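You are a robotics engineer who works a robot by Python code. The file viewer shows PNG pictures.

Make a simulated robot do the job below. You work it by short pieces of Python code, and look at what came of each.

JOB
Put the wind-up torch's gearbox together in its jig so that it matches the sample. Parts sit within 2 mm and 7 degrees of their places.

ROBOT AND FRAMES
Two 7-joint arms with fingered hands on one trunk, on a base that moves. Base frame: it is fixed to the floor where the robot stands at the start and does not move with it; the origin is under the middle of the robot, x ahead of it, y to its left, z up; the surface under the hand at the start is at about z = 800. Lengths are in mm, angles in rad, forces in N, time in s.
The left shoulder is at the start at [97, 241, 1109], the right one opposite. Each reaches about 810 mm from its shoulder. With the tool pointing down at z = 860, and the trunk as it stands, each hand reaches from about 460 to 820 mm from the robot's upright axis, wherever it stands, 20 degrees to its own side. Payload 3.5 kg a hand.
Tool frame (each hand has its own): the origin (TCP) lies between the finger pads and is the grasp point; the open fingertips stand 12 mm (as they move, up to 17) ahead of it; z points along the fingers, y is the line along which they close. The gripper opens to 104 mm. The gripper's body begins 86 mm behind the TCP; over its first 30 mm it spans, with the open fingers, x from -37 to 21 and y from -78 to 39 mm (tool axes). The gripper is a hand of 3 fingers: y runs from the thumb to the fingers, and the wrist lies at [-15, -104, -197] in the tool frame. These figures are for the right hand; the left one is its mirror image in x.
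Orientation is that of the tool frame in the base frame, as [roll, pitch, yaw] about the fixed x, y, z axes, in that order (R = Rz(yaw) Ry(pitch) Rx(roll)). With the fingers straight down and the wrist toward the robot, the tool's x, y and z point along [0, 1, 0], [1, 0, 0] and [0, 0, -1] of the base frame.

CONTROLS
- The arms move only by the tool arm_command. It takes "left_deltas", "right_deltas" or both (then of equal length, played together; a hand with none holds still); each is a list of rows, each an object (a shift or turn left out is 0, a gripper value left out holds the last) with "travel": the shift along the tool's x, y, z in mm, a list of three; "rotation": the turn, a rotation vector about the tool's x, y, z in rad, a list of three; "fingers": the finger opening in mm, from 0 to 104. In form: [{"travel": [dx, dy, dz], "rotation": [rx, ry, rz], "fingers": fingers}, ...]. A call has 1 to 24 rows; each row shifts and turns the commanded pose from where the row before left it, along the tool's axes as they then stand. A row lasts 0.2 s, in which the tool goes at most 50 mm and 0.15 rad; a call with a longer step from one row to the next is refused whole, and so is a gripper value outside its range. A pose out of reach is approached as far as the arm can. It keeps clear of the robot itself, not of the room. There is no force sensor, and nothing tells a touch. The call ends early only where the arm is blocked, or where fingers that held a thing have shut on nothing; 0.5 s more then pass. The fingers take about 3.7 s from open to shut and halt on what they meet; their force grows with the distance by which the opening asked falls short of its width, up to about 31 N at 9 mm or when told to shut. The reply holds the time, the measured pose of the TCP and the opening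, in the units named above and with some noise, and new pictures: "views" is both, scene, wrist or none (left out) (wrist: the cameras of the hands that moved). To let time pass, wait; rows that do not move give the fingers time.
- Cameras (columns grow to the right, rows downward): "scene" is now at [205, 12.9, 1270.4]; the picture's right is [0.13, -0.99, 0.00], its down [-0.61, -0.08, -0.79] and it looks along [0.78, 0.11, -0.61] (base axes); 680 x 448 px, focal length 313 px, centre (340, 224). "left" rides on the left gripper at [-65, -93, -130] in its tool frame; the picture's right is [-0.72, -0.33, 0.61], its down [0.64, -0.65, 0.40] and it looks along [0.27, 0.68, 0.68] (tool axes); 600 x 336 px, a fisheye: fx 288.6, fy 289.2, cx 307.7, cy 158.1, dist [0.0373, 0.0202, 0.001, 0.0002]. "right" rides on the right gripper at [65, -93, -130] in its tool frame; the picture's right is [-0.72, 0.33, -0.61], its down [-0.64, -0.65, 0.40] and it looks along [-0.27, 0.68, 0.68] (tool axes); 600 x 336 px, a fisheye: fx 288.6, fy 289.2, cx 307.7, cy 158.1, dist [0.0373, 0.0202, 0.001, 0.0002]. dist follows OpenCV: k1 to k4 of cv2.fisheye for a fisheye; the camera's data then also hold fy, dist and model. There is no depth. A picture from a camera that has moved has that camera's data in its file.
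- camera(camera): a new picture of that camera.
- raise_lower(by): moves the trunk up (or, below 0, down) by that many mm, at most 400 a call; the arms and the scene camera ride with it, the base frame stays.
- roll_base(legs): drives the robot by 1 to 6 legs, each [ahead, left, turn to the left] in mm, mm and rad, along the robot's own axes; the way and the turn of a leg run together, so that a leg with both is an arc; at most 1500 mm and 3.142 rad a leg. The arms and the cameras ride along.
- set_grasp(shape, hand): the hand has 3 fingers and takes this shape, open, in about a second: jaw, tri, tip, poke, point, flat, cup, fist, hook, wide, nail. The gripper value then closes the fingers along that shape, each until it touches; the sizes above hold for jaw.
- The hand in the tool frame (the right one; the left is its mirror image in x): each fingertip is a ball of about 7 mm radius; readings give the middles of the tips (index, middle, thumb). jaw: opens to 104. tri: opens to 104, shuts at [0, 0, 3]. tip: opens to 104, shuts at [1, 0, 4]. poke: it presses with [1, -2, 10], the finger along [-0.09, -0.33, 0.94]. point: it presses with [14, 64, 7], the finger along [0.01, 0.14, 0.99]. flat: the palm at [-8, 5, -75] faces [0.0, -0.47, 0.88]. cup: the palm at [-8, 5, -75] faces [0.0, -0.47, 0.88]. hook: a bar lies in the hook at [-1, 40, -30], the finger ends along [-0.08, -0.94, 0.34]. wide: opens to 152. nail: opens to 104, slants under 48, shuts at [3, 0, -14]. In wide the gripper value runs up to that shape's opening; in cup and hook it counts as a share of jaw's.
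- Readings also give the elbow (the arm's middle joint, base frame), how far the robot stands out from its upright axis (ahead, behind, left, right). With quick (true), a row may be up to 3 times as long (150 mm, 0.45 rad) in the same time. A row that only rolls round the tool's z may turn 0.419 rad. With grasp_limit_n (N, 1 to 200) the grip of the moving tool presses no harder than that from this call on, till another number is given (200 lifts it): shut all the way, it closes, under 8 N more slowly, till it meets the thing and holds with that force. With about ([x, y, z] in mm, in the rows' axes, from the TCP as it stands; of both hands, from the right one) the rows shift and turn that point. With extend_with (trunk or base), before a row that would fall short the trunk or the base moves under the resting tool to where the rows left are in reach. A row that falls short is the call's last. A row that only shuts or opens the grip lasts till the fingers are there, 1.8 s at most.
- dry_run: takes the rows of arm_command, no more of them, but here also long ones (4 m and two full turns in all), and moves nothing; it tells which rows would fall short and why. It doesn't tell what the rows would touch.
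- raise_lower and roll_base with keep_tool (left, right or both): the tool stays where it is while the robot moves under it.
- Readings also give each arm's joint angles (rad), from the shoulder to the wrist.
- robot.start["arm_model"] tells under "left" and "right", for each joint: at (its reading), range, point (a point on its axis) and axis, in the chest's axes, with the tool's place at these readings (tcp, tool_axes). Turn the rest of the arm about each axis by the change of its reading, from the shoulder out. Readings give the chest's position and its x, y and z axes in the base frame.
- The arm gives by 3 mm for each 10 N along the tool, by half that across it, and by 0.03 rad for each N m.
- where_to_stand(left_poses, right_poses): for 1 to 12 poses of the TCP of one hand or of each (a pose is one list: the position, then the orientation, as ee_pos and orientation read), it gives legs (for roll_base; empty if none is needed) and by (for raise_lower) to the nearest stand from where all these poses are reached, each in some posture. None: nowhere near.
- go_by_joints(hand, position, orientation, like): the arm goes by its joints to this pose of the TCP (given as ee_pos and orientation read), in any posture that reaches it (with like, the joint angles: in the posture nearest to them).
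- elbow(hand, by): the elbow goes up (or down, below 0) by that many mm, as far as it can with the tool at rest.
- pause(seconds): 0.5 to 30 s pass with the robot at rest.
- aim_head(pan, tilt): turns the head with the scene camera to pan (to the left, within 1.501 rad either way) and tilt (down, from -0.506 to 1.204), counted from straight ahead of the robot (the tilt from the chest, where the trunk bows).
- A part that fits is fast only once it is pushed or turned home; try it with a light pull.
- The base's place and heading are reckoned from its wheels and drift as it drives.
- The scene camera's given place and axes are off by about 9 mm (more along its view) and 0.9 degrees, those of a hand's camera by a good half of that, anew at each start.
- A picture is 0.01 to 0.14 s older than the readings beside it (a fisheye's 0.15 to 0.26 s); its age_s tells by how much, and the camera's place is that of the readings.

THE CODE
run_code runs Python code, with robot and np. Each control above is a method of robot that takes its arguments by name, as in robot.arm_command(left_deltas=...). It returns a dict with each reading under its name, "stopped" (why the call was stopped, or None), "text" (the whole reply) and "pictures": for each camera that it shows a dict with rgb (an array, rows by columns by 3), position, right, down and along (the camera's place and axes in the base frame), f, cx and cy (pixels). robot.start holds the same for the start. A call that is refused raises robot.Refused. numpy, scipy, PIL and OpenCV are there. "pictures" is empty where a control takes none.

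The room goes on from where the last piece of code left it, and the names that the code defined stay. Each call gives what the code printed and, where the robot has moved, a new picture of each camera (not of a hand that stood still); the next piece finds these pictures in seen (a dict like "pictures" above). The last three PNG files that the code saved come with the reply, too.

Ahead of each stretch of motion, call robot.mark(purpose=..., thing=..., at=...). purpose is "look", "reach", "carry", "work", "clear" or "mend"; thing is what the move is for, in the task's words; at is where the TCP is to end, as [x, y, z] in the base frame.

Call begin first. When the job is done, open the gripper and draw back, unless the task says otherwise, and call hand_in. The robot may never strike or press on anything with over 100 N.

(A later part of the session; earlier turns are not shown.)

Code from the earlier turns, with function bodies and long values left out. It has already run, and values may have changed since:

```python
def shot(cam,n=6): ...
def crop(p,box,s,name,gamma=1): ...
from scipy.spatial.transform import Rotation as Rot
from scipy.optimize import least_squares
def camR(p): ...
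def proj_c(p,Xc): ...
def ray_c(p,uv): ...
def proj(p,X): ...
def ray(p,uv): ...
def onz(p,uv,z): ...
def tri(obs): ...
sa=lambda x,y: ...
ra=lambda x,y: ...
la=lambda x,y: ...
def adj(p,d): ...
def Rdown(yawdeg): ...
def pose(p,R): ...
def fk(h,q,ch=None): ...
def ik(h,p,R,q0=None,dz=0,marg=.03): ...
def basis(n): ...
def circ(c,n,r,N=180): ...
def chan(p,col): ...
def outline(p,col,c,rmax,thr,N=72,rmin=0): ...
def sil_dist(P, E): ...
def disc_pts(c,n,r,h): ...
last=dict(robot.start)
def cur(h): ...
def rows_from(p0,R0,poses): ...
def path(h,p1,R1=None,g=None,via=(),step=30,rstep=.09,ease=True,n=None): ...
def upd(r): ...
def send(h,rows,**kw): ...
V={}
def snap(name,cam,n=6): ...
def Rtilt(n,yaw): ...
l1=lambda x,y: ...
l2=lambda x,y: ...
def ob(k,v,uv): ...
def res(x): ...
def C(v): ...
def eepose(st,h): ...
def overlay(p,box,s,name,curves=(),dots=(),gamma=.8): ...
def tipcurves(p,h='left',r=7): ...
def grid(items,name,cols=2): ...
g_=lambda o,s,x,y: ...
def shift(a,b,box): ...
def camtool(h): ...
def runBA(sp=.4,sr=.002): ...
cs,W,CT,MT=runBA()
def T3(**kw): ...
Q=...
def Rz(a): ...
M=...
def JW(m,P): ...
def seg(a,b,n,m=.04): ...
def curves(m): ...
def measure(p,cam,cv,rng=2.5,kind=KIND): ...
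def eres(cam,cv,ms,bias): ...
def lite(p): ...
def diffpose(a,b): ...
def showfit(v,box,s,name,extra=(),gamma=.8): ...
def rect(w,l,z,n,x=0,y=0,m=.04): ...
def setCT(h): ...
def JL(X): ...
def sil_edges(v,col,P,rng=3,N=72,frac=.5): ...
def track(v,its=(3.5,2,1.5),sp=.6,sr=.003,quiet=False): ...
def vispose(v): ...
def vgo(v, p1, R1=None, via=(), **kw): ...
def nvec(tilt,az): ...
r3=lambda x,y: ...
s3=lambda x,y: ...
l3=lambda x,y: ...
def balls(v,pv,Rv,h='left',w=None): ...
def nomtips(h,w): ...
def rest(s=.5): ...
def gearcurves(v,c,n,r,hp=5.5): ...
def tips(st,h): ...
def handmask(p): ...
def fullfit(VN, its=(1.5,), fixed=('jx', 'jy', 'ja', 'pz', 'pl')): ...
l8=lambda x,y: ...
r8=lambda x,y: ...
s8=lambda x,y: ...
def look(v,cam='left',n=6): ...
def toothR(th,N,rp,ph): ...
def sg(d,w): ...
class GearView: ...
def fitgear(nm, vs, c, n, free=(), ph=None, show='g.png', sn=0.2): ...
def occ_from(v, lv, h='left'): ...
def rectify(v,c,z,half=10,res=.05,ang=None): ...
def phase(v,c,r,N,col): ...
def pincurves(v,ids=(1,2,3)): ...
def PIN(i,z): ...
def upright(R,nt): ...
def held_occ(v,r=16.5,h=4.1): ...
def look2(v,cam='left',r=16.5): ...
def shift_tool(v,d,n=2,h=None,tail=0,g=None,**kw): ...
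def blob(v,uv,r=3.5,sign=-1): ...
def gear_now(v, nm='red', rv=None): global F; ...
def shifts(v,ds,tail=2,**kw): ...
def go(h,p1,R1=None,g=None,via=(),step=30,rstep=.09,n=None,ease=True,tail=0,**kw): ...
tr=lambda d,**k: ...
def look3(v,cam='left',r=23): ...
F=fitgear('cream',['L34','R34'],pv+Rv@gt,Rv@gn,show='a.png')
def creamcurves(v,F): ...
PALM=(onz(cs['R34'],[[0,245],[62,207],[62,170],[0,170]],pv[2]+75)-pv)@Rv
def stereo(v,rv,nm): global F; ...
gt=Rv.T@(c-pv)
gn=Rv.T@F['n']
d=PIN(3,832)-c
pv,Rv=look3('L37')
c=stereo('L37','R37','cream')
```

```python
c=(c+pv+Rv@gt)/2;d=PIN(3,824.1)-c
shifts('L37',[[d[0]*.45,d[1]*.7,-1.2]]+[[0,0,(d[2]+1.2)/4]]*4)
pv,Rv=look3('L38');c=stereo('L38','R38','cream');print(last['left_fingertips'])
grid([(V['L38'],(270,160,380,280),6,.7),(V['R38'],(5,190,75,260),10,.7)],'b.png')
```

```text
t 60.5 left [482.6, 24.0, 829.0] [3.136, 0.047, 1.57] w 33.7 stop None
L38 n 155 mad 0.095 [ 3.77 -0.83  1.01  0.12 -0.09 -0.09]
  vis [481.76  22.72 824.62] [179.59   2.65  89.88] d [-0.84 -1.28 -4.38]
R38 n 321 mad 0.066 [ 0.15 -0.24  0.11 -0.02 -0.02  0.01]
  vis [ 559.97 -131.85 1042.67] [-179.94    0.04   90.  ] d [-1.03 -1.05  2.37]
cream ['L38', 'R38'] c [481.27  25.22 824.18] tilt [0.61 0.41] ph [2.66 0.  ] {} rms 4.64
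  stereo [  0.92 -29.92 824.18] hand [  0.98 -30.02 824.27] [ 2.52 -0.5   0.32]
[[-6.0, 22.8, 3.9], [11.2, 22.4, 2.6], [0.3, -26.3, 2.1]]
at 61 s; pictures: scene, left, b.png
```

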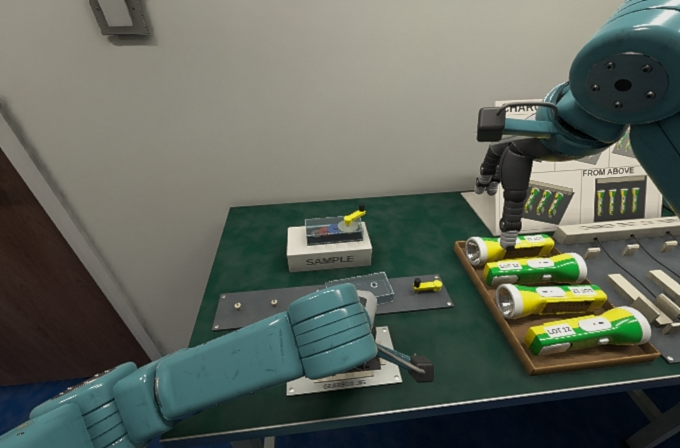

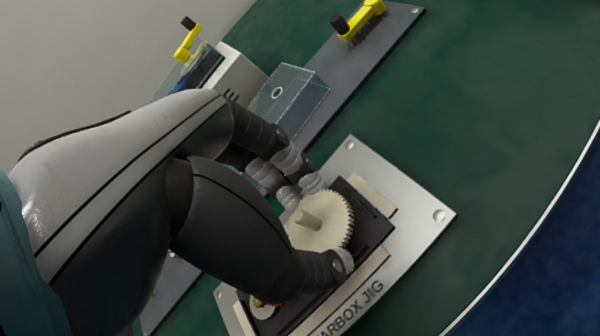

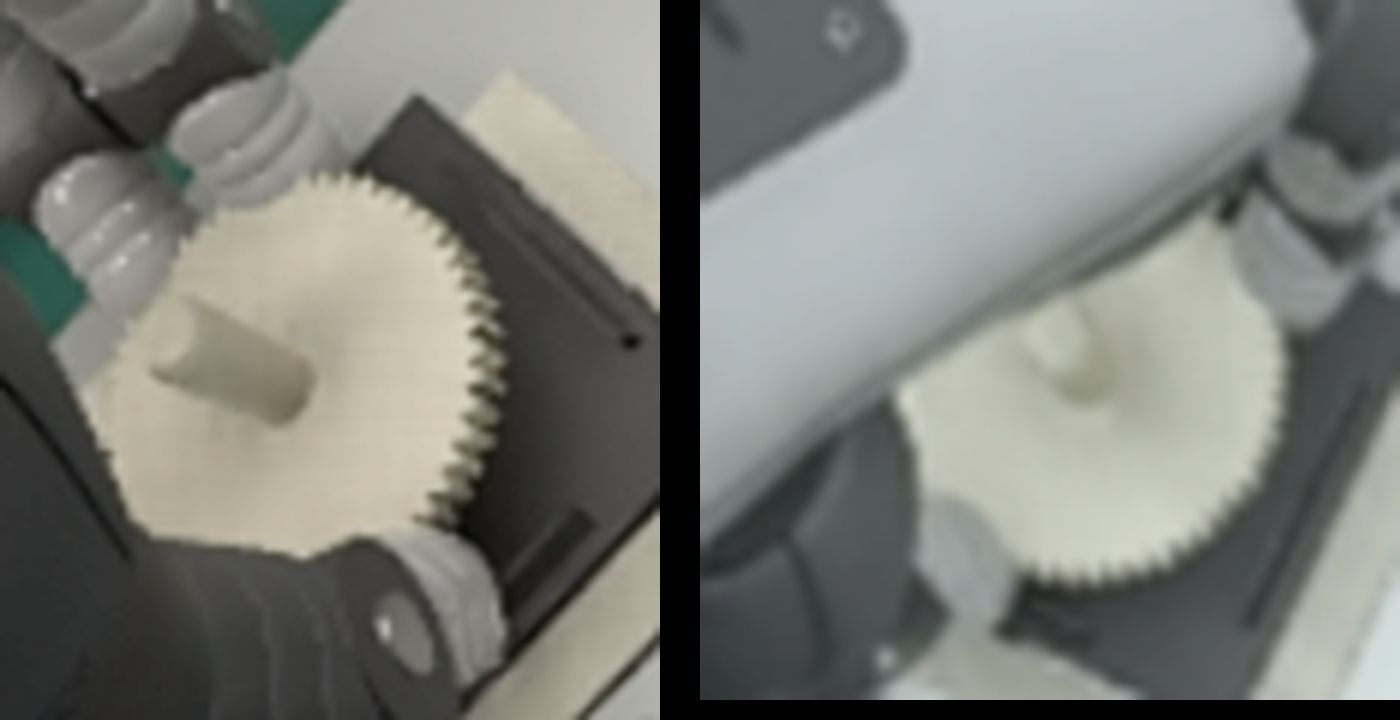

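```python
robot.mark(purpose='work',thing='cream gear',at=[float(v) for v in pv+[-.7,-.2,-.8]])
shifts('L38',[[-.7,-.2,-.8]],tail=1)
pv,Rv=look3('L39');c=stereo('L39','R39','cream')
robot.mark(purpose='clear',thing='cream gear',at=[float(v) for v in pv+[14,4,52]])
tr=lambda d,**k:{'travel':[float(a) for a in Rv.T@np.array(d,float)],**k}
send('left',[{'fingers':50},tr([0,0,5],fingers=70),tr([0,0,13]),tr([2,1,18]),tr([12,3,16])])
def look(v,cam='left',n=6,skip=('boss',)):
    snap(v,cam,n);V[v]['skip']=list(skip)
    track(v,sp=2 if cam!='scene' else .6,its=(6,4,3,2,1.5))
    if cam!='scene':
        pv,Rv=vispose(v);print('  vis',pv,np.degrees(Rot.from_matrix(Rv).as_euler('xyz')),'d',pv-last[cam+'_ee_pos']);return pv,Rv
pv,Rv=look('L40');look('R40','right');look('S40','scene');occ_from('R40','L40');V['R40']['occ'].append(proj(cs['R40'],pv+PALM@Rv.T))
F=fitgear('cream',['L40','R40'],F['c'],[0,0,1],ph=F['ph'],show=None);print(JL(F['c']));Fcream=F
q=proj(cs['L40'],F['c'])[0].astype(int)
grid([(V['L40'],(q[0]-55,q[1]-50,q[0]+45,q[1]+70),6,.7),(V['R40'],(0,185,70,265),9,.7)],'b.png')
```

```text
t 61.0 left [480.3, 24.3, 827.1] [3.136, 0.047, 1.571] w 33.9 stop None
L39 n 156 mad 0.096 [ 3.24 -0.84  0.63  0.08 -0.04  0.02]
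  vis [481.6   22.82 824.55] [179.57   2.64  89.93] d [ 1.3  -1.48 -2.55]
R39 n 327 mad 0.072 [ 0.31 -0.15  0.18 -0.03 -0.03  0.02]
  vis [ 560.05 -131.93 1042.54] [-179.92    0.03   89.99] d [-0.95 -1.13  2.34]
cream ['L39', 'R39'] c [481.25  25.27 824.03] tilt [0.43 0.18] ph [2.64 0.  ] {} rms 4.79
  stereo [  0.91 -29.87 824.03] hand [  0.85 -29.88 824.2 ] [ 2.47 -0.36  0.41]
t 63.3 left [494.5, 29.0, 878.6] [3.137, 0.047, 1.57] w 68.2 stop None
L40 n 238 mad 0.100 [ 4.14  0.32 -0.23  0.16 -0.04  0.05]
  vis [492.46  26.44 873.31] [179.68   2.67  89.96] d [-2.04 -2.56 -5.29]
R40 n 332 mad 0.066 [ 0.27 -0.2   0.25 -0.02 -0.02  0.02]
  vis [ 560.17 -131.89 1042.53] [-179.94    0.04   90.  ] d [-0.93 -1.09  2.33]
S40 n 332 mad 0.099 [-0.38 -0.37  0.02 -0.03  0.04 -0.06]
cream ['L40', 'R40'] c [480.2   25.06 824.59] tilt [ 0.05 -0.23] ph [2.69 0.  ] {} rms 5.73
[ -0.16 -29.82 824.59]
at 63 s; pictures: scene, left, b.png
```

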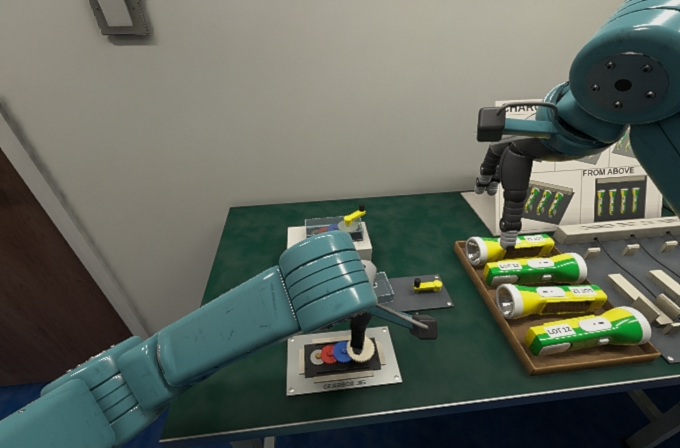

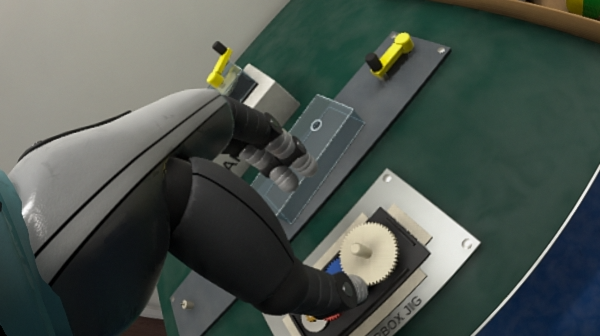

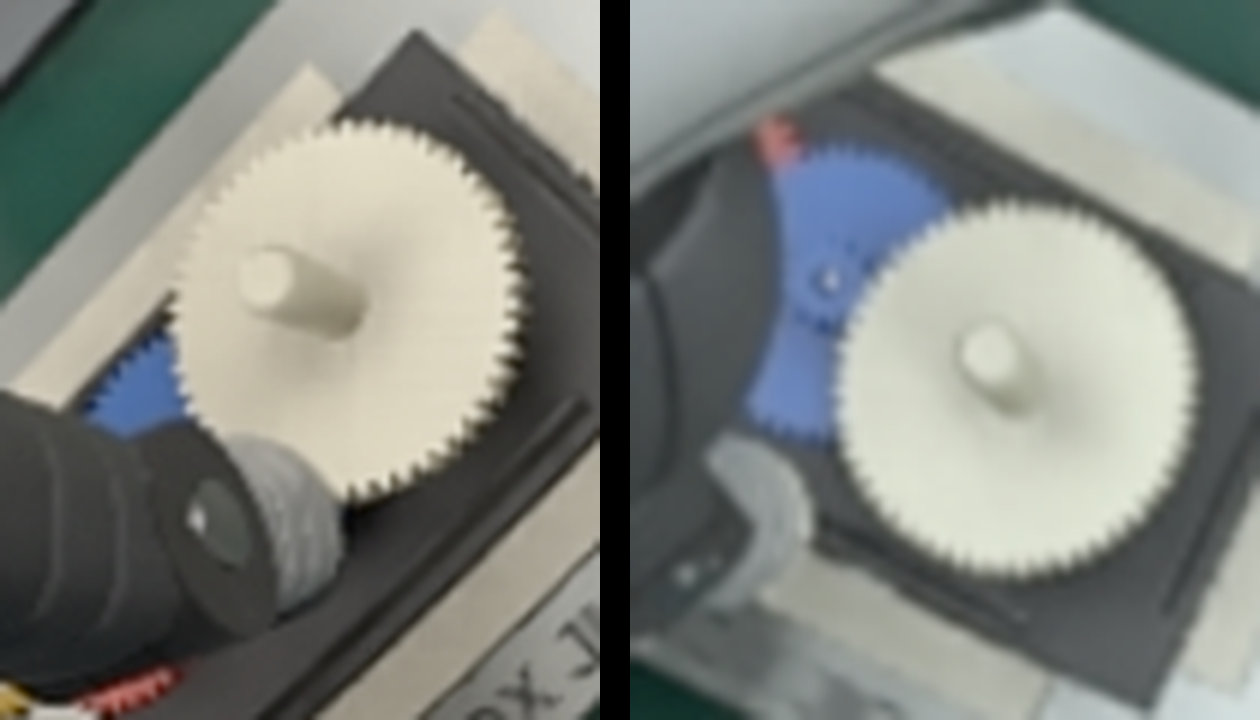

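```python
Rk=Rdown(90+np.degrees(M['ca']));ck=np.array([M['cx'],M['cy'],M['cz']]);gk=np.array([1.5,-.4,-3.5]);pk=ck-Rk@gk;print(pk)
robot.mark(purpose='reach',thing='clear cover',at=[float(v) for v in pk])
vgo('L40',pk+[0,0,17]-np.array([1.5,.8,1.5]),Rk,via=[pv+[40,5,12],pk+[-3,0,58]],step=20,tail=2)
pv,Rv=look('L41');print(Rv.T@(ck-pv))
vgo('L41',pk,Rk,n=4,tail=1)
pv,Rv=look('L42');print(Rv.T@(ck-pv),last['left_fingertips'])
showfit('L42',(230,60,600,336),3.2,'a.png')
```

```text
[600.15  37.68 822.72]
t 65.3 left [602.2, 37.4, 843.2] [3.141, -0.002, 1.93] w 68.2 stop None
L41 n 140 mad 0.098 [ 3.67 -2.18  2.46  0.13  0.11  0.02]
  vis [603.5   37.28 839.17] [179.96   0.01 110.49] d [ 1.3  -0.12 -4.03]
[ 3.05 -3.41 12.95]
t 66.4 left [598.4, 38.0, 826.9] [3.141, -0.002, 1.93] w 68.2 stop None
L42 n 131 mad 0.093 [ 1.82 -1.99 -0.64  0.25  0.01  0.02]
  vis [599.6   37.38 825.56] [179.91   0.05 110.38] d [ 1.2  -0.62 -1.34]
[ 1.59  0.22 -0.67] [[-6.4, 41.8, 3.5], [11.1, 42.3, 4.7], [0.1, -43.5, 3.2]]
at 66 s; pictures: scene, left, a.png
```

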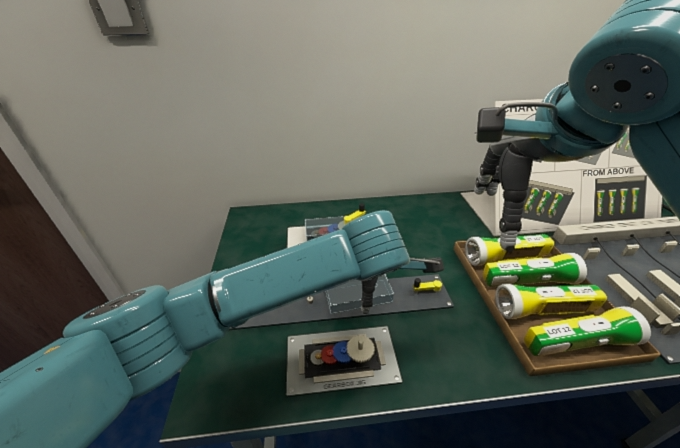

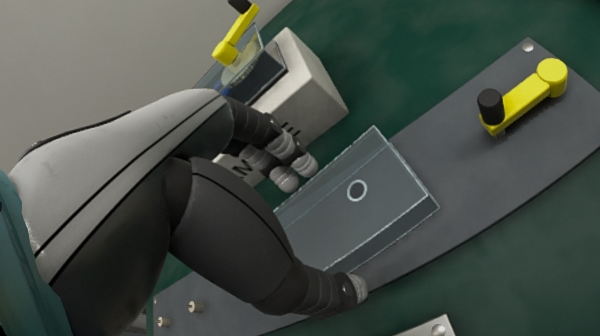

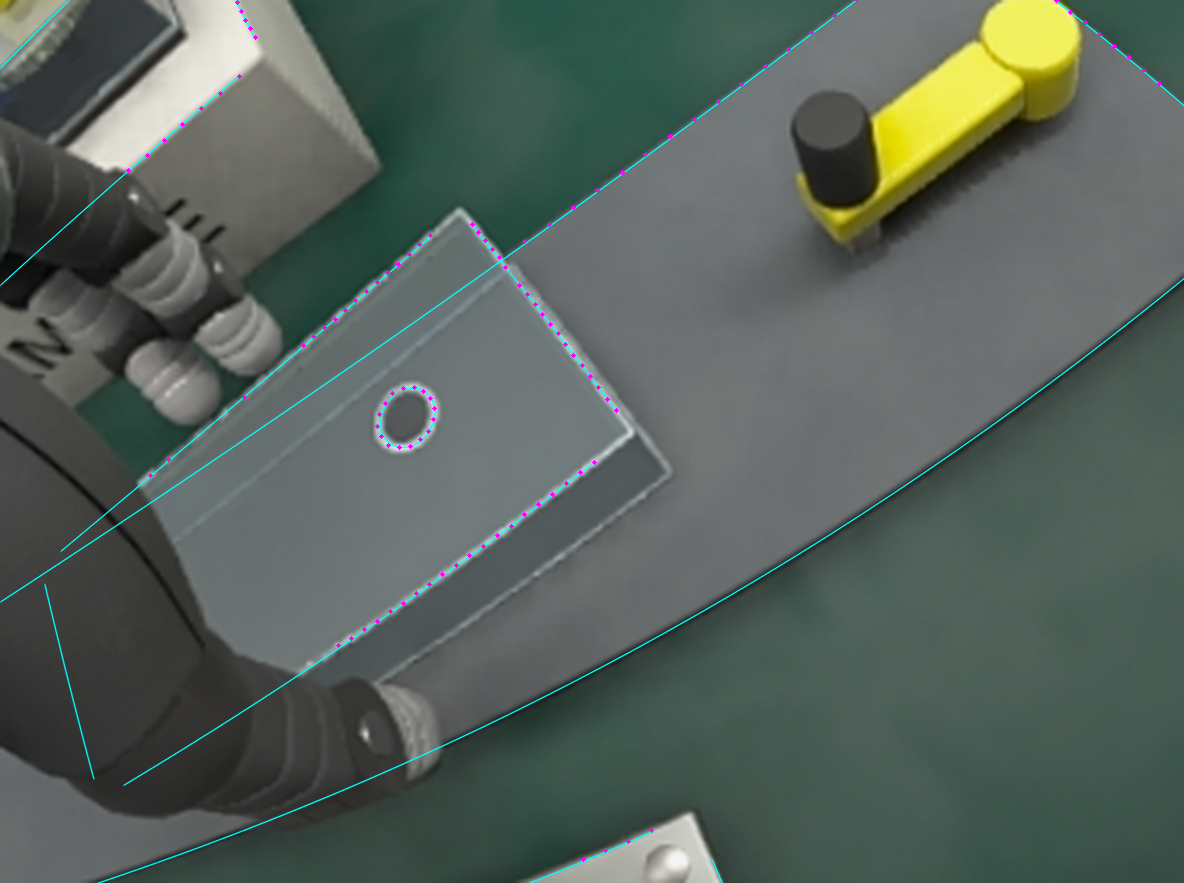

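```python
CH=dict(h=23.6,w2=M['cw'],l2=M['cl'])
def covercurves(c,R,ch=None):
    ch=ch or CH;o={}
    for s,P in zip('FLNR',rect(M['cw'],M['cl'],0,40,m=.05)): o['cover'+s]=P
    for s,P in zip('FLNR',rect(ch['w2'],ch['l2'],-ch['h'],40,m=.05)): o['coverb'+s]=P
    o['coverH']=circ([0,M['hv'],0],[0,0,1],M['hr'],32)
    return {k:P@R.T+c for k,P in o.items()}
def fitcover(vs,c,R,its=(3,2,1.5),free=()):
    x=np.r_[np.zeros(6),[CH[k] for k in free]];unp=lambda x:(c+x[:3],Rot.from_rotvec(x[3:6]).as_matrix()@R,{**CH,**dict(zip(free,x[6:]))})
    for rng in its:
        cv=covercurves(*unp(x));MS={}
        for v in vs:
            p=V[v];sk=p.get('skip',[]);cl=unp(x)[1].T@(cs[v]['position']-unp(x)[0])
            p['skip']=['coverb'+s for s,t in zip('FLNR',(cl[0]-27,cl[1]-58,-cl[0]-27,-cl[1]-58)) if t<.16*np.linalg.norm(cl)];MS[v]=measure(p,cs[v],cv,rng);p['skip']=sk;p['cms']=MS[v]
        s=least_squares(lambda x:np.concatenate([eres(cs[v],covercurves(*unp(x)),MS[v],0)/.3 for v in vs]+[x[:6]/([5]*3+[.05]*3)]),x,x_scale='jac',loss='soft_l1' if rng>1.6 else 'cauchy');x=s.x
    c2,R2,ch=unp(x);e=np.degrees(Rot.from_matrix(Rz(M['ja']).T@R2).as_euler('xyz'))
    print('cover',vs,'c',JL(c2),'rot',e,'hole',JL(c2+R2@[0,M['hv'],0]),'n',len(s.fun),'mad %.2f'%(.3*np.median(abs(s.fun))),x[6:]);CH.update(ch);return c2,R2
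def showcover(v,c,R,box,s,name): overlay(V[v],box,s,name,[proj(cs[v],P) for P in covercurves(c,R).values()],[m[1] for m in V[v].get('cms',{}).values()])
ck,Rck=fitcover(['L2','L3','L8','L11','L19','L42','R0'],ck,Rz(M['ca']),free=('h','w2','l2'))
r=send('left',[{'travel':[0,.3,2],'fingers':64},{'fingers':0},{'fingers':0}],grasp_limit_n=15);print(r['left_fingertips'])
SK=('boss','cover','motor')
pv,Rv=look('L43',skip=SK);look('R43','right',skip=SK);c1,R1=fitcover(['L43'],ck,Rck);print(Rv.T@(c1-pv))
```

```text
cover ['L2', 'L3', 'L8', 'L11', 'L19', 'L42', 'R0'] c [118.63 -45.62 826.27] rot [-0.03 -0.01  6.23] hole [121.89 -75.43 826.28] n 1177 mad 0.10 [22.71 27.25 58.35]
t 68.0 left [599.3, 39.8, 824.1] [3.141, -0.001, 1.929] w 48.9 stop None
[[-5.7, 32.6, 3.5], [10.6, 31.5, 3.5], [-0.4, -31.7, 3.1]]
L43 n 60 mad 0.070 [ 2.83 -1.67  0.6   0.08  0.01  0.07]
  vis [599.87  37.75 821.13] [179.9   -0.08 110.42] d [ 0.57 -2.05 -2.97]
R43 n 183 mad 0.076 [ 0.17 -0.35  0.08 -0.04 -0.02 -0.01]
  vis [ 560.17 -131.81 1042.62] [-179.92    0.06   90.  ] d [-0.93 -1.01  2.42]
cover ['L43'] c [118.87 -45.53 827.37] rot [ 0.27 -0.21  6.33] hole [122.17 -75.33 827.23] n 101 mad 0.11 []
[ 1.44  0.07 -6.23]
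at 68 s; pictures: scene, left
```

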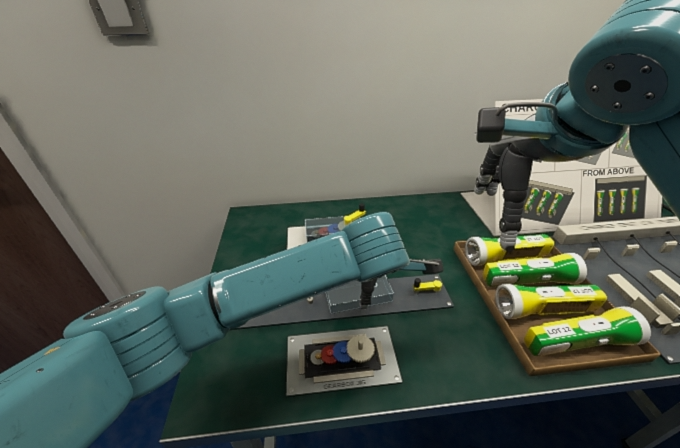

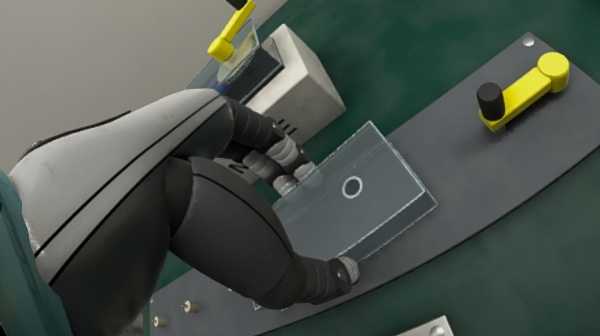

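```python
kt=np.array([1.44,.07,-5.6]);kR=Rv.T@R1
Rp=Rz(M['ja'])@kR.T;CJ=JW(M,[.05,0,0]);pt=CJ+[0,0,875]-Rp@kt
robot.mark(purpose='carry',thing='clear cover',at=[float(v) for v in CJ+[0,0,830.3]-Rp@kt])
vgo('L43',pt,Rp,via=[pv+[0,0,55],pv+[-25,3,72],pt+[25,-3,14]],step=14,tail=2)
def lookc(v,rv):
    global kt,kR
    snap(v,'left');V[v]['skip']=list(SK);P=np.concatenate(list(covercurves(kt,kR).values()));q=proj(CT['left'],P);V[v]['occ']=[q+(q-q.mean(0))*.04];track(v,sp=2,its=(6,4,3,2,1.5));V[v]['occ']=[]
    pv,Rv=vispose(v);print('  vis',pv,np.degrees(Rot.from_matrix(Rv).as_euler('xyz')),'d',pv-last['left_ee_pos'])
    snap(rv,'right');V[rv]['skip']=list(SK);q=proj(cs['R40'],P@Rv.T+pv);V[rv]['occ']=[q+(q-q.mean(0))*.08];track(rv,sp=.6);V[rv]['occ']=[]
    c,R=fitcover([v,rv],pv+Rv@kt,Rv@kR);print('  in hand',Rv.T@(c-pv),np.degrees(Rot.from_matrix(Rv.T@R@kR.T).as_rotvec()));return pv,Rv,c,R
pv,Rv,c,R=lookc('L44','R44')
showcover('L44',c,R,(230,90,500,336),4,'a.png');showcover('R44',c,R,(0,160,130,310),7,'b.png')
```

```text
t 70.9 left [471.0, 52.9, 872.4] [-3.138, 0.002, 1.822] w 48.3 stop None
L44 n 148 mad 0.071 [ 3.34  0.   -0.62  0.29 -0.05 -0.09]
  vis [471.49  52.33 870.57] [179.98   0.16 104.36] d [ 0.49 -0.57 -1.83]
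R44 n 208 mad 0.047 [ 0.04  0.1  -0.09  0.02  0.01  0.04]
cover ['L44', 'R44'] c [ -1.72   0.56 876.22] rot [-1.11  0.08  0.64] hole [ -1.38 -29.42 876.8 ] n 165 mad 0.22 []
  in hand [ 1.79  0.17 -5.65] [ 0.2  -1.14 -0.37]
at 71 s; pictures: scene, left, a.png, b.png
```

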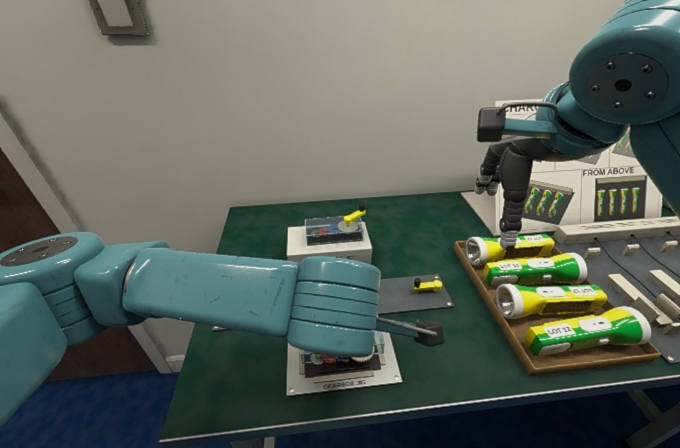

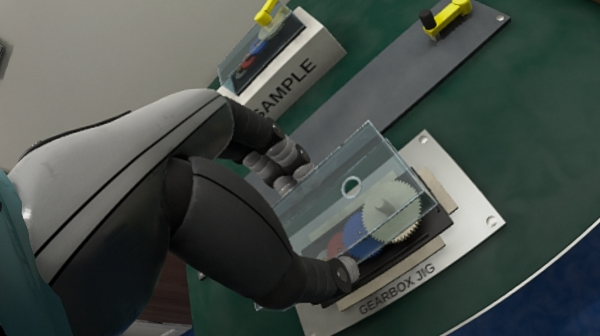

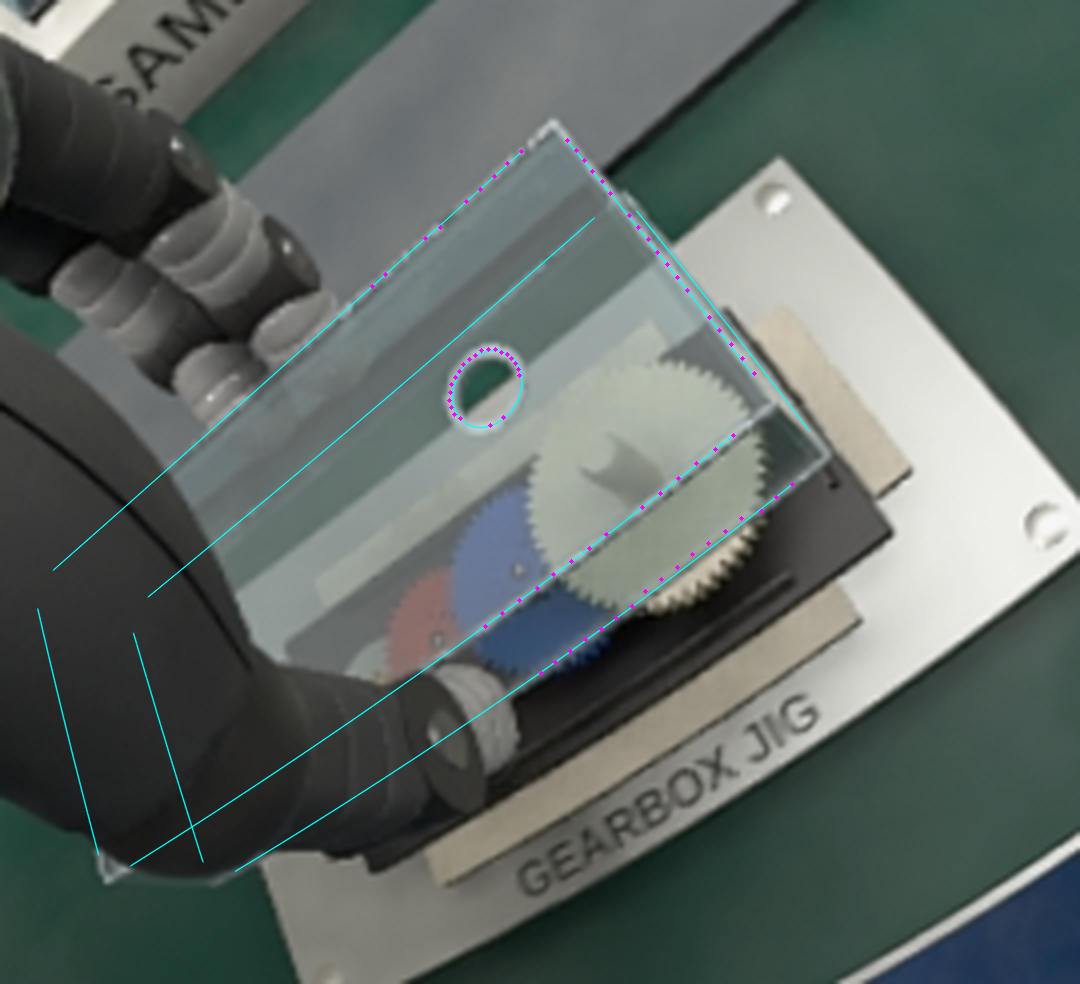

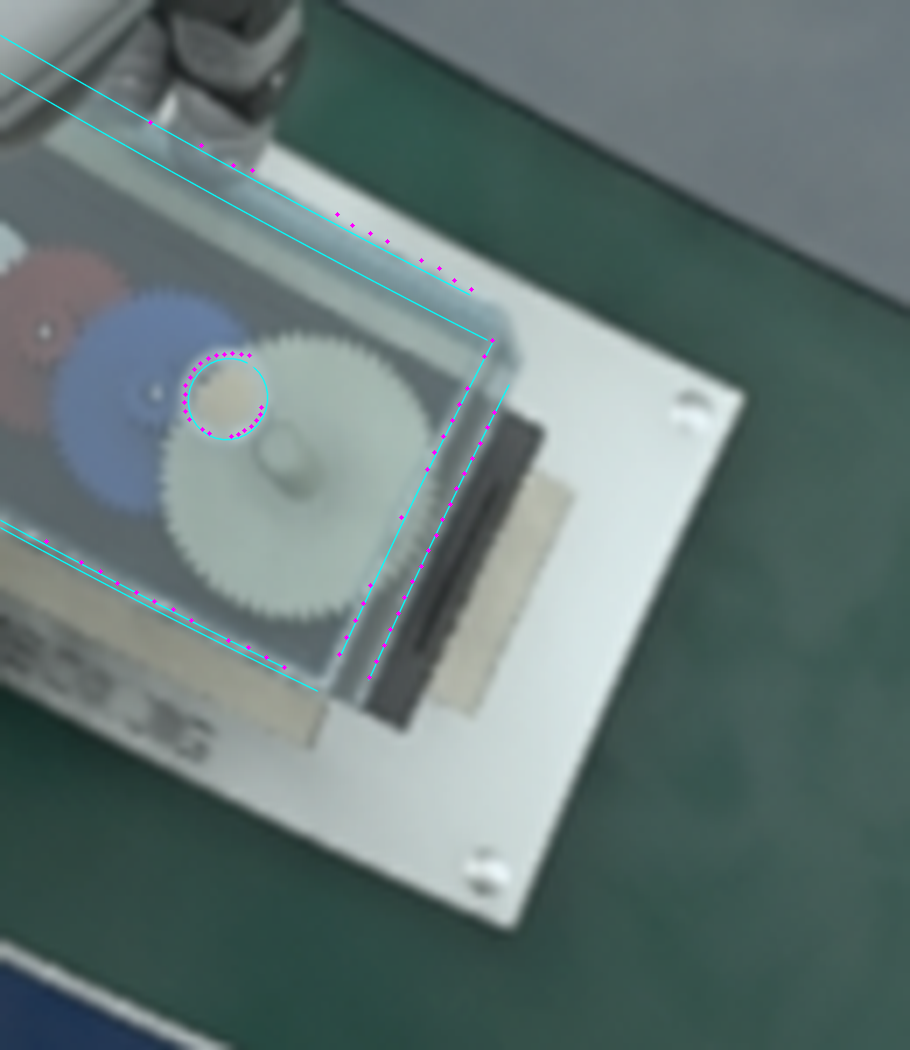

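```python
for v in('L43','L44'):
    p_,R_=vispose(v);c_,Rr=fitcover([v],p_+R_@kt,R_@kR);print('  in hand',R_.T@(c_-p_),np.degrees(Rot.from_matrix(R_.T@Rr@kR.T).as_rotvec()))
grid([(V[v],b,12,.8) for b in((335,105,385,135),(400,180,450,210),(330,172,380,202),(245,290,295,320)) for v in('L43','L44')],'a.png')
```

```text
cover ['L43'] c [118.86 -45.53 827.38] rot [ 0.25 -0.2   6.31] hole [122.16 -75.34 827.25] n 101 mad 0.10 []
  in hand [ 1.44  0.07 -6.24] [ 0.01 -0.02  0.02]
cover ['L44'] c [ -2.21   0.46 877.13] rot [-0.7   0.39  0.76] hole [ -1.81 -29.52 877.49] n 81 mad 0.13 []
  in hand [ 1.69 -0.31 -6.57] [ 0.52 -0.73 -0.5 ]
at 71 s; pictures: a.png
```

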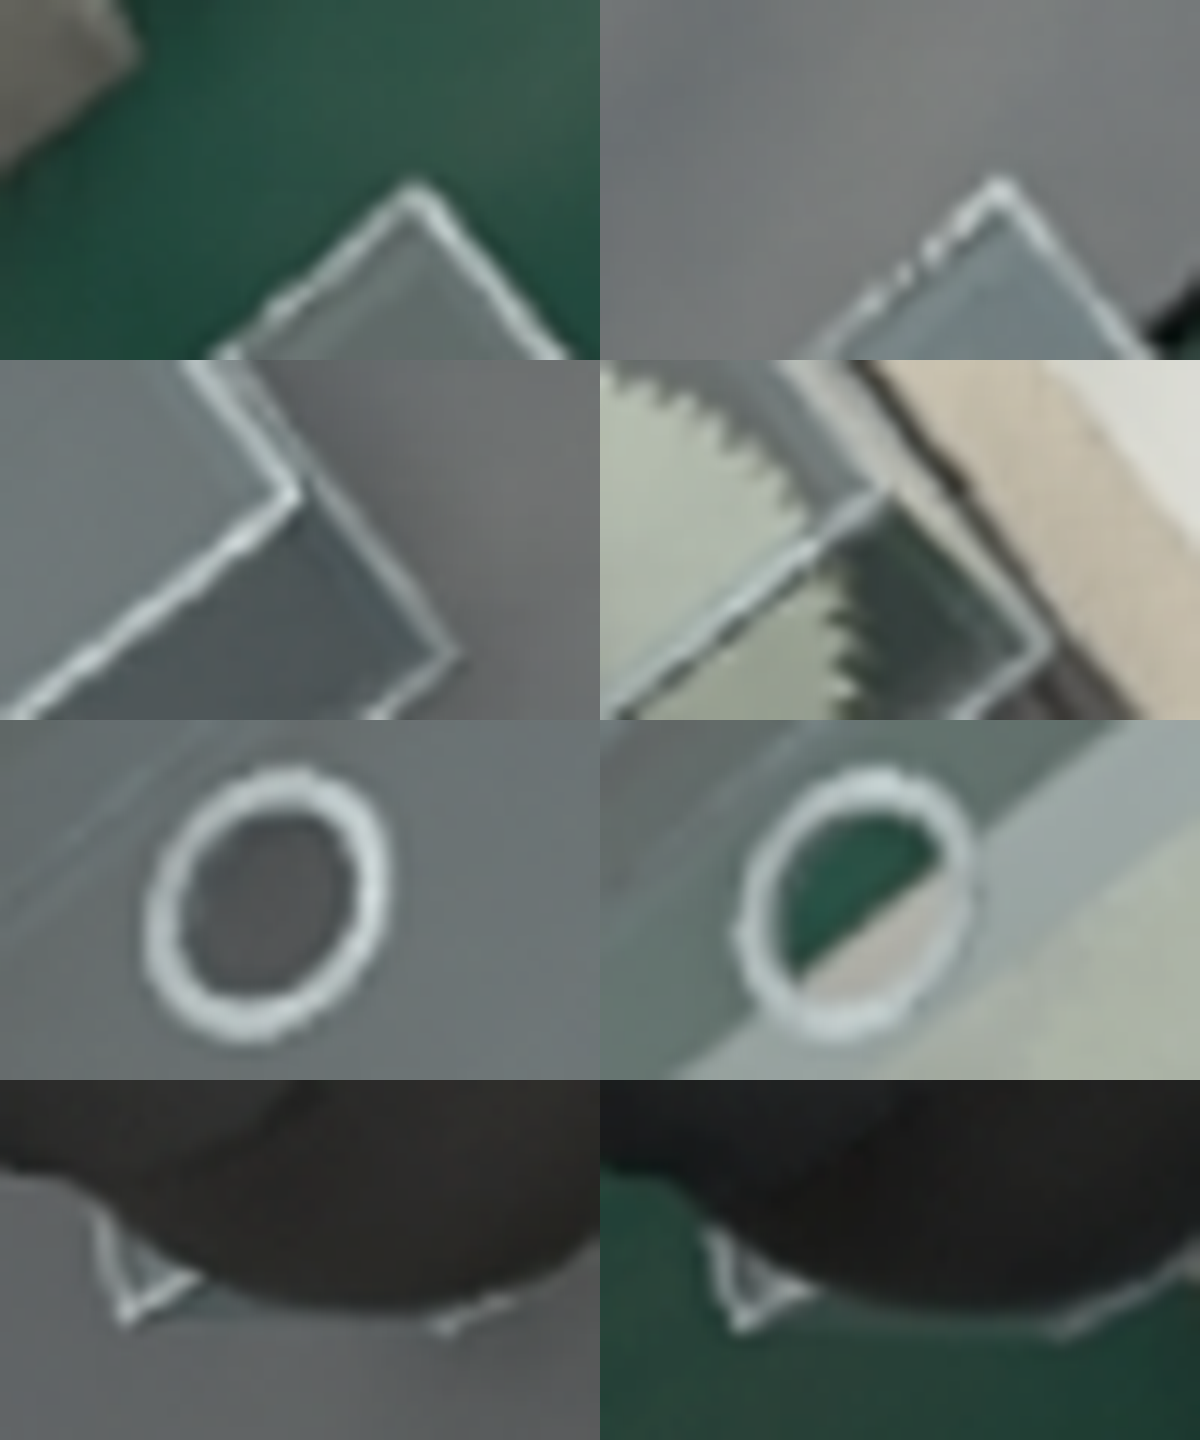

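```python
c=JW(M,[-1.85,.52,876.45]);R=Rz(M['ja'])@Rot.from_euler('xyz',[-.9,.2,.65],degrees=True).as_matrix();kt=Rv.T@(c-pv);kR=Rv.T@R
Rp=Rz(M['ja'])@kR.T;pt=CJ+[0,0,848.5]-Rp@kt
vgo('L44',pt-[.3,0,0],Rp,via=[pt+[0,0,16]],n=6,tail=2)
pv,Rv,c,R=lookc('L45','R45');print(JL(pv+Rv@kt),np.degrees(Rot.from_matrix(Rz(M['ja']).T@Rv@kR).as_euler('xyz')))
showcover('L45',pv+Rv@kt,Rv@kR,(230,90,500,336),4,'a.png');crop(V['R45'],(0,170,110,290),9,'b.png')
```

```text
t 72.6 left [473.4, 56.1, 845.9] [-3.139, -0.008, 1.809] w 48.3 stop None
L45 n 117 mad 0.087 [ 2.88 -0.42  0.91  0.16 -0.06 -0.  ]
  vis [473.29  53.65 842.09] [-179.99   -0.5   103.54] d [-0.11 -2.45 -3.81]
R45 n 203 mad 0.044 [-0.06  0.07  0.07  0.    0.01  0.03]
cover ['L45', 'R45'] c [  0.2    1.35 848.32] rot [ 0.31  0.21 -0.06] hole [  0.17 -28.64 848.16] n 187 mad 0.15 []
  in hand [ 1.8  -0.01 -6.22] [-0.    0.54 -0.1 ]
[  0.25   1.29 847.99] [-0.24  0.22 -0.16]
at 73 s; pictures: scene, left, a.png, b.png
```

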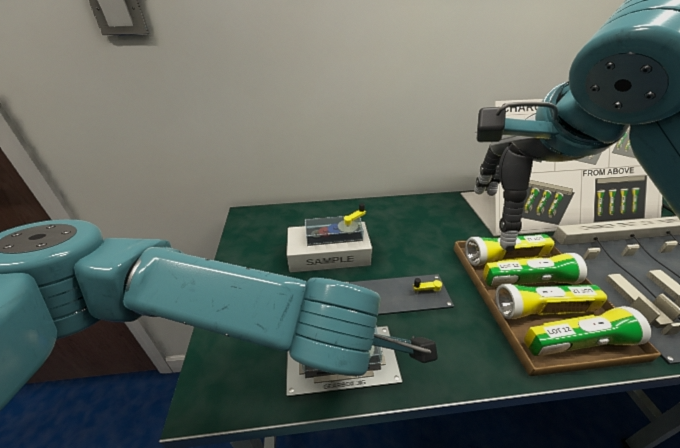

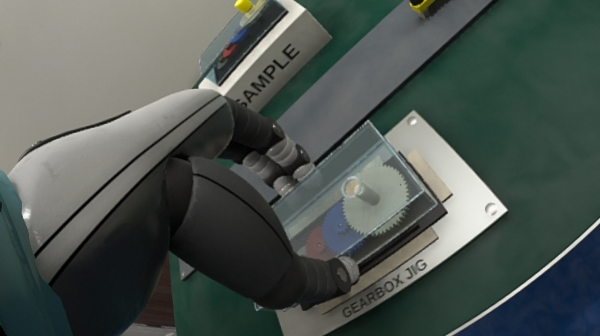

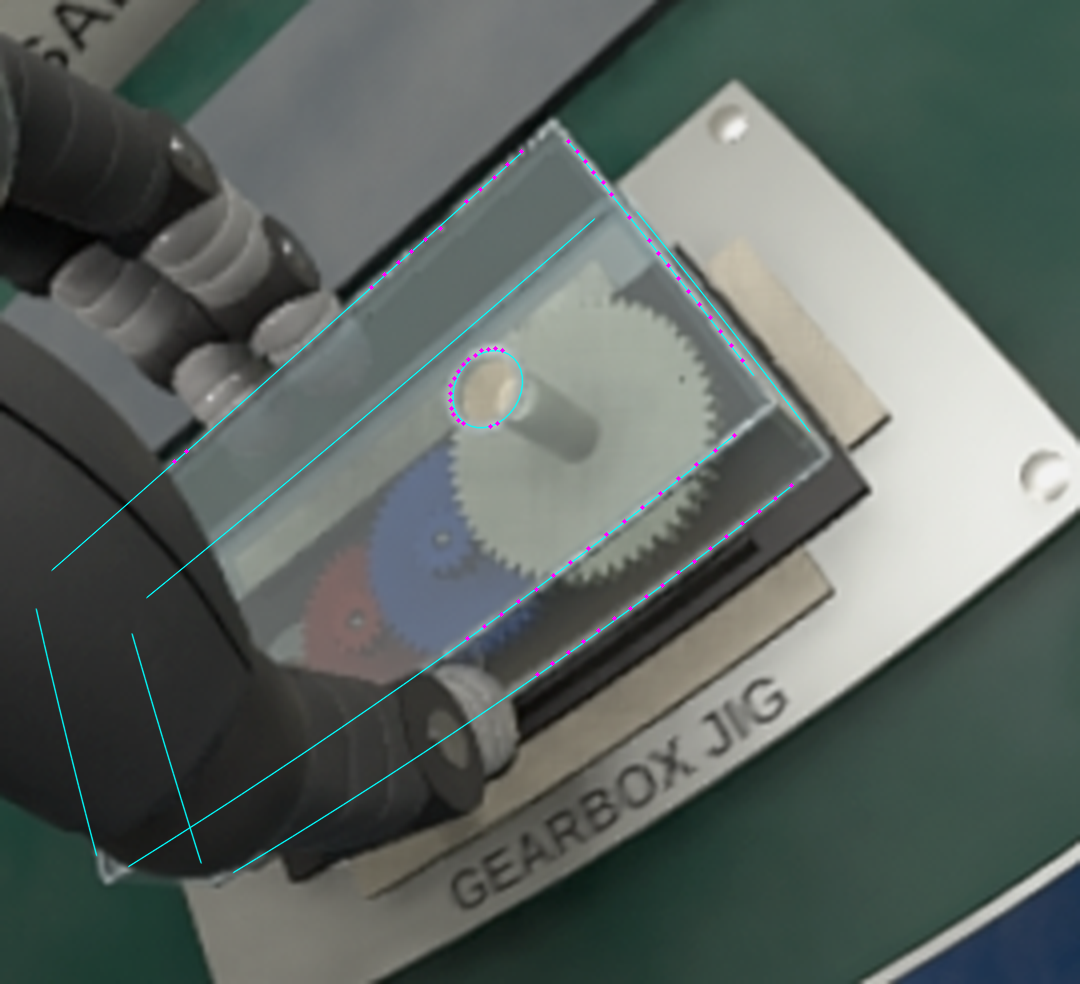

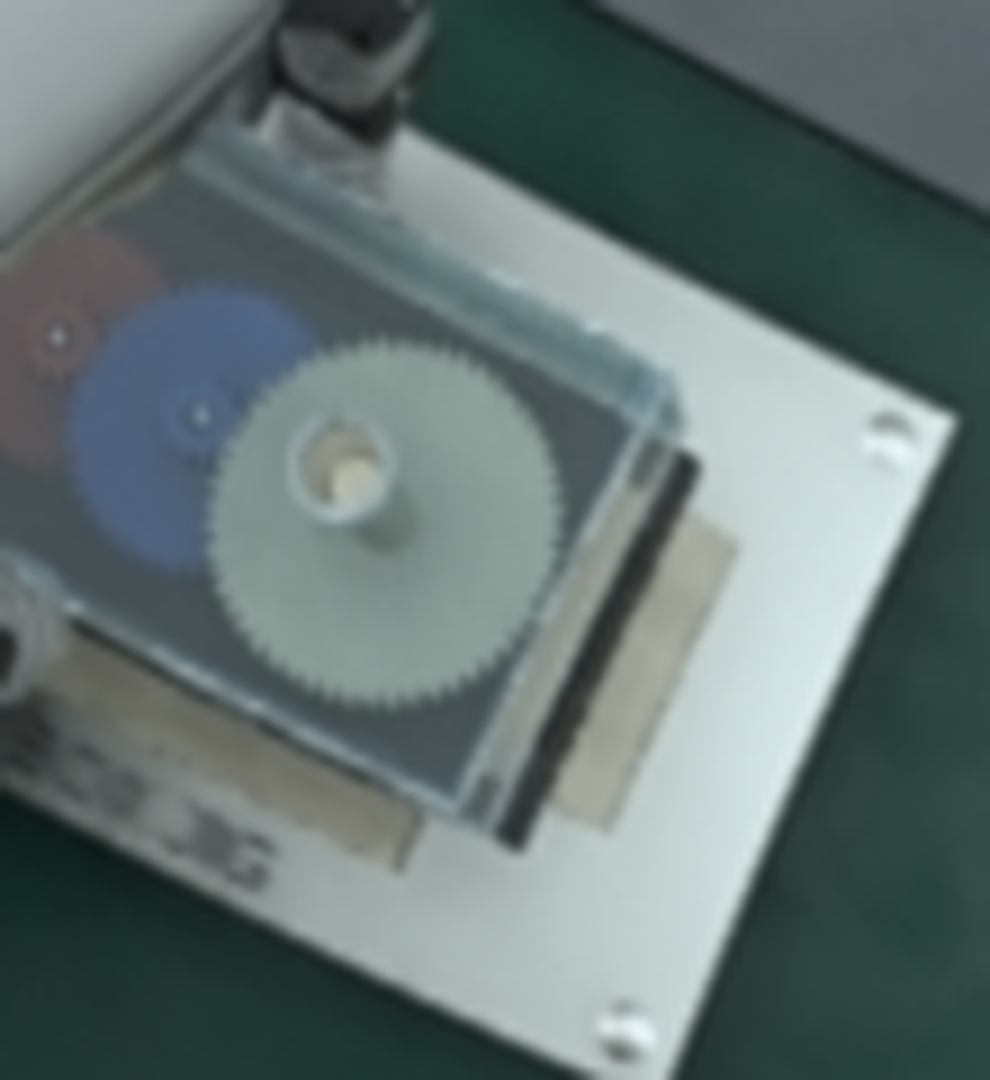

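```python
def covermid():
    global kt,kR
    kt=(kt+Rv.T@(c-pv))/2;kR=Rot.from_matrix(np.array([kR,Rv.T@R])).mean().as_matrix();X=pv+Rv@kt
    print('  mid',JL(X),np.degrees(Rot.from_matrix(Rz(M['ja']).T@Rv@kR).as_euler('xyz')));return X
d=CJ+[0,0,845.8]-covermid()
shifts('L45',[[d[0]*.9,d[1]*.9,d[2]*.4],[0,0,d[2]*.6]],tail=1)
pv,Rv,c,R=lookc('L46','R46');d=CJ+[0,0,835.5]-covermid()
if np.hypot(*d[:2])<.9:
    shifts('L46',[[d[0]*.6,d[1]*.6,-1.3]]+[[0,0,(d[2]+1.3)/4]]*4,tail=1)
    pv,Rv,c,R=lookc('L47','R47');covermid()
    showcover('L47',pv+Rv@kt,Rv@kR,(230,90,500,336),4,'a.png')
```

```text
mid [  0.22   1.32 848.15] [ 0.03  0.22 -0.11]
t 73.4 left [472.9, 53.3, 843.5] [-3.139, -0.016, 1.807] w 48.3 stop None
L46 n 103 mad 0.072 [ 2.63 -0.32  0.01  0.07 -0.06  0.02]
  vis [473.2   52.4  840.75] [-179.9    -0.98  103.46] d [ 0.3  -0.9  -2.75]
R46 n 202 mad 0.047 [ 0.07  0.11  0.17 -0.    0.02  0.03]
cover ['L46', 'R46'] c [ -0.08   0.05 846.63] rot [ 0.49  0.17 -0.18] hole [ -0.17 -29.93 846.37] n 163 mad 0.11 []
  in hand [ 1.74  0.1  -5.85] [-0.13 -0.02 -0.02]
  mid [ -0.12   0.07 846.73] [ 0.5   0.23 -0.18]
t 74.7 left [473.9, 53.3, 831.6] [-3.139, -0.016, 1.808] w 48.6 stop None
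L47 n 99 mad 0.075 [ 2.39 -0.06 -0.63  0.17 -0.04  0.09]
  vis [473.72  52.42 829.31] [-179.96   -0.98  103.42] d [-0.18 -0.88 -2.29]
R47 n 200 mad 0.045 [-0.04  0.1   0.04  0.01  0.01  0.04]
cover ['L47', 'R47'] c [  0.25   0.34 835.  ] rot [ 0.8   0.1  -1.11] hole [ -0.33 -29.64 834.59] n 151 mad 0.16 []
  in hand [ 2.14 -0.08 -5.65] [-0.09  0.3   0.89]
  mid [  0.32   0.15 835.15] [ 0.65  0.14 -0.67]
at 75 s; pictures: scene, left, a.png
```

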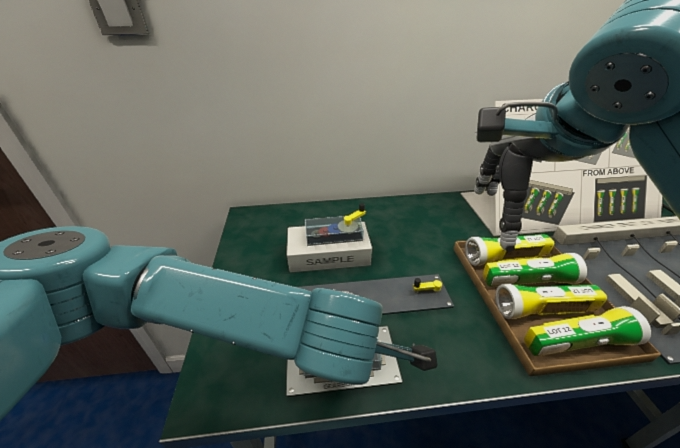

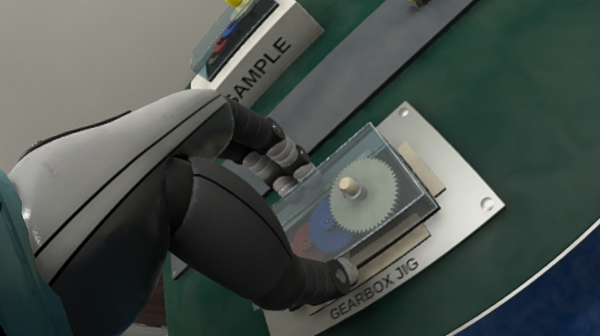

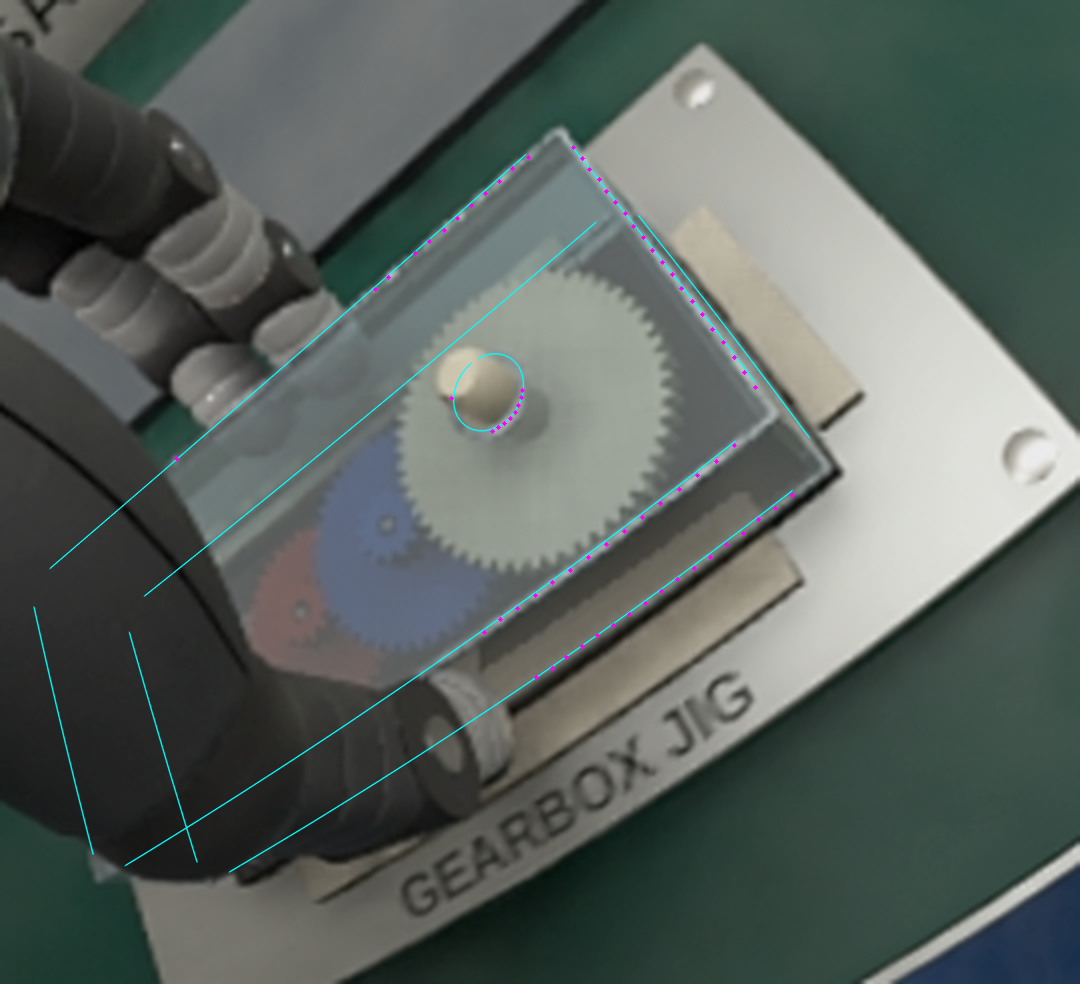

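```python
covermid();Rp=Rz(M['ja'])@kR.T;at=lambda z:CJ+[0,0,z]-Rp@kt
rows=rows_from(pv,Rv,[(at(z),Rp,None) for z in(834.5,833.3,832,830.8,829.8)])+[{'travel':[0,0,0]}]*2
send('left',rows)
pv,Rv,c,R=lookc('L48','R48');covermid();print(last['left_fingertips'])
showcover('L48',c,R,(230,90,500,336),4,'a.png')
# the sample's cover, for the seated height
sc=(Q['scFL'][0]+Q['scNR'][0])/2+[.8,0,-1.8]
cS,RS=fitcover(['L1','L2','L3','R0','L7'],sc,Rz(np.radians(14.3)),its=(4,3,2,1.5));print(cS[2]-M['kz'],cS[2]-M['kz']+M['pz'])
```

```text
mid [  0.28   0.25 835.08] [ 0.73  0.12 -0.89]
t 76.2 left [473.0, 52.9, 827.3] [3.137, 0.0, 1.821] w 48.6 stop None
L48 n 98 mad 0.075 [ 3.08  0.13 -0.19  0.1   0.09  0.05]
  vis [473.15  52.02 824.77] [179.78  -0.03 104.28] d [ 0.15 -0.88 -2.53]
R48 n 200 mad 0.044 [-0.07  0.01  0.26  0.01  0.    0.03]
cover ['L48', 'R48'] c [ -0.39   0.22 830.56] rot [ 0.23 -0.26 -0.22] hole [ -0.5  -29.77 830.44] n 141 mad 0.12 []
  in hand [ 2.17 -0.01 -5.79] [-0.12  0.45  0.19]
  mid [ -0.41   0.16 830.53] [ 0.   -0.2  -0.12]
[[-5.1, 30.7, 4.0], [10.6, 31.5, 3.5], [1.5, -32.4, 3.3]]
cover ['L1', 'L2', 'L3', 'R0', 'L7'] c [251.6  -12.87 874.37] rot [0.07 0.01 0.8 ] hole [252.02 -42.86 874.33] n 599 mad 0.24 []
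29.420638842080734 831.1388232902145
at 76 s; pictures: scene, left, a.png
```

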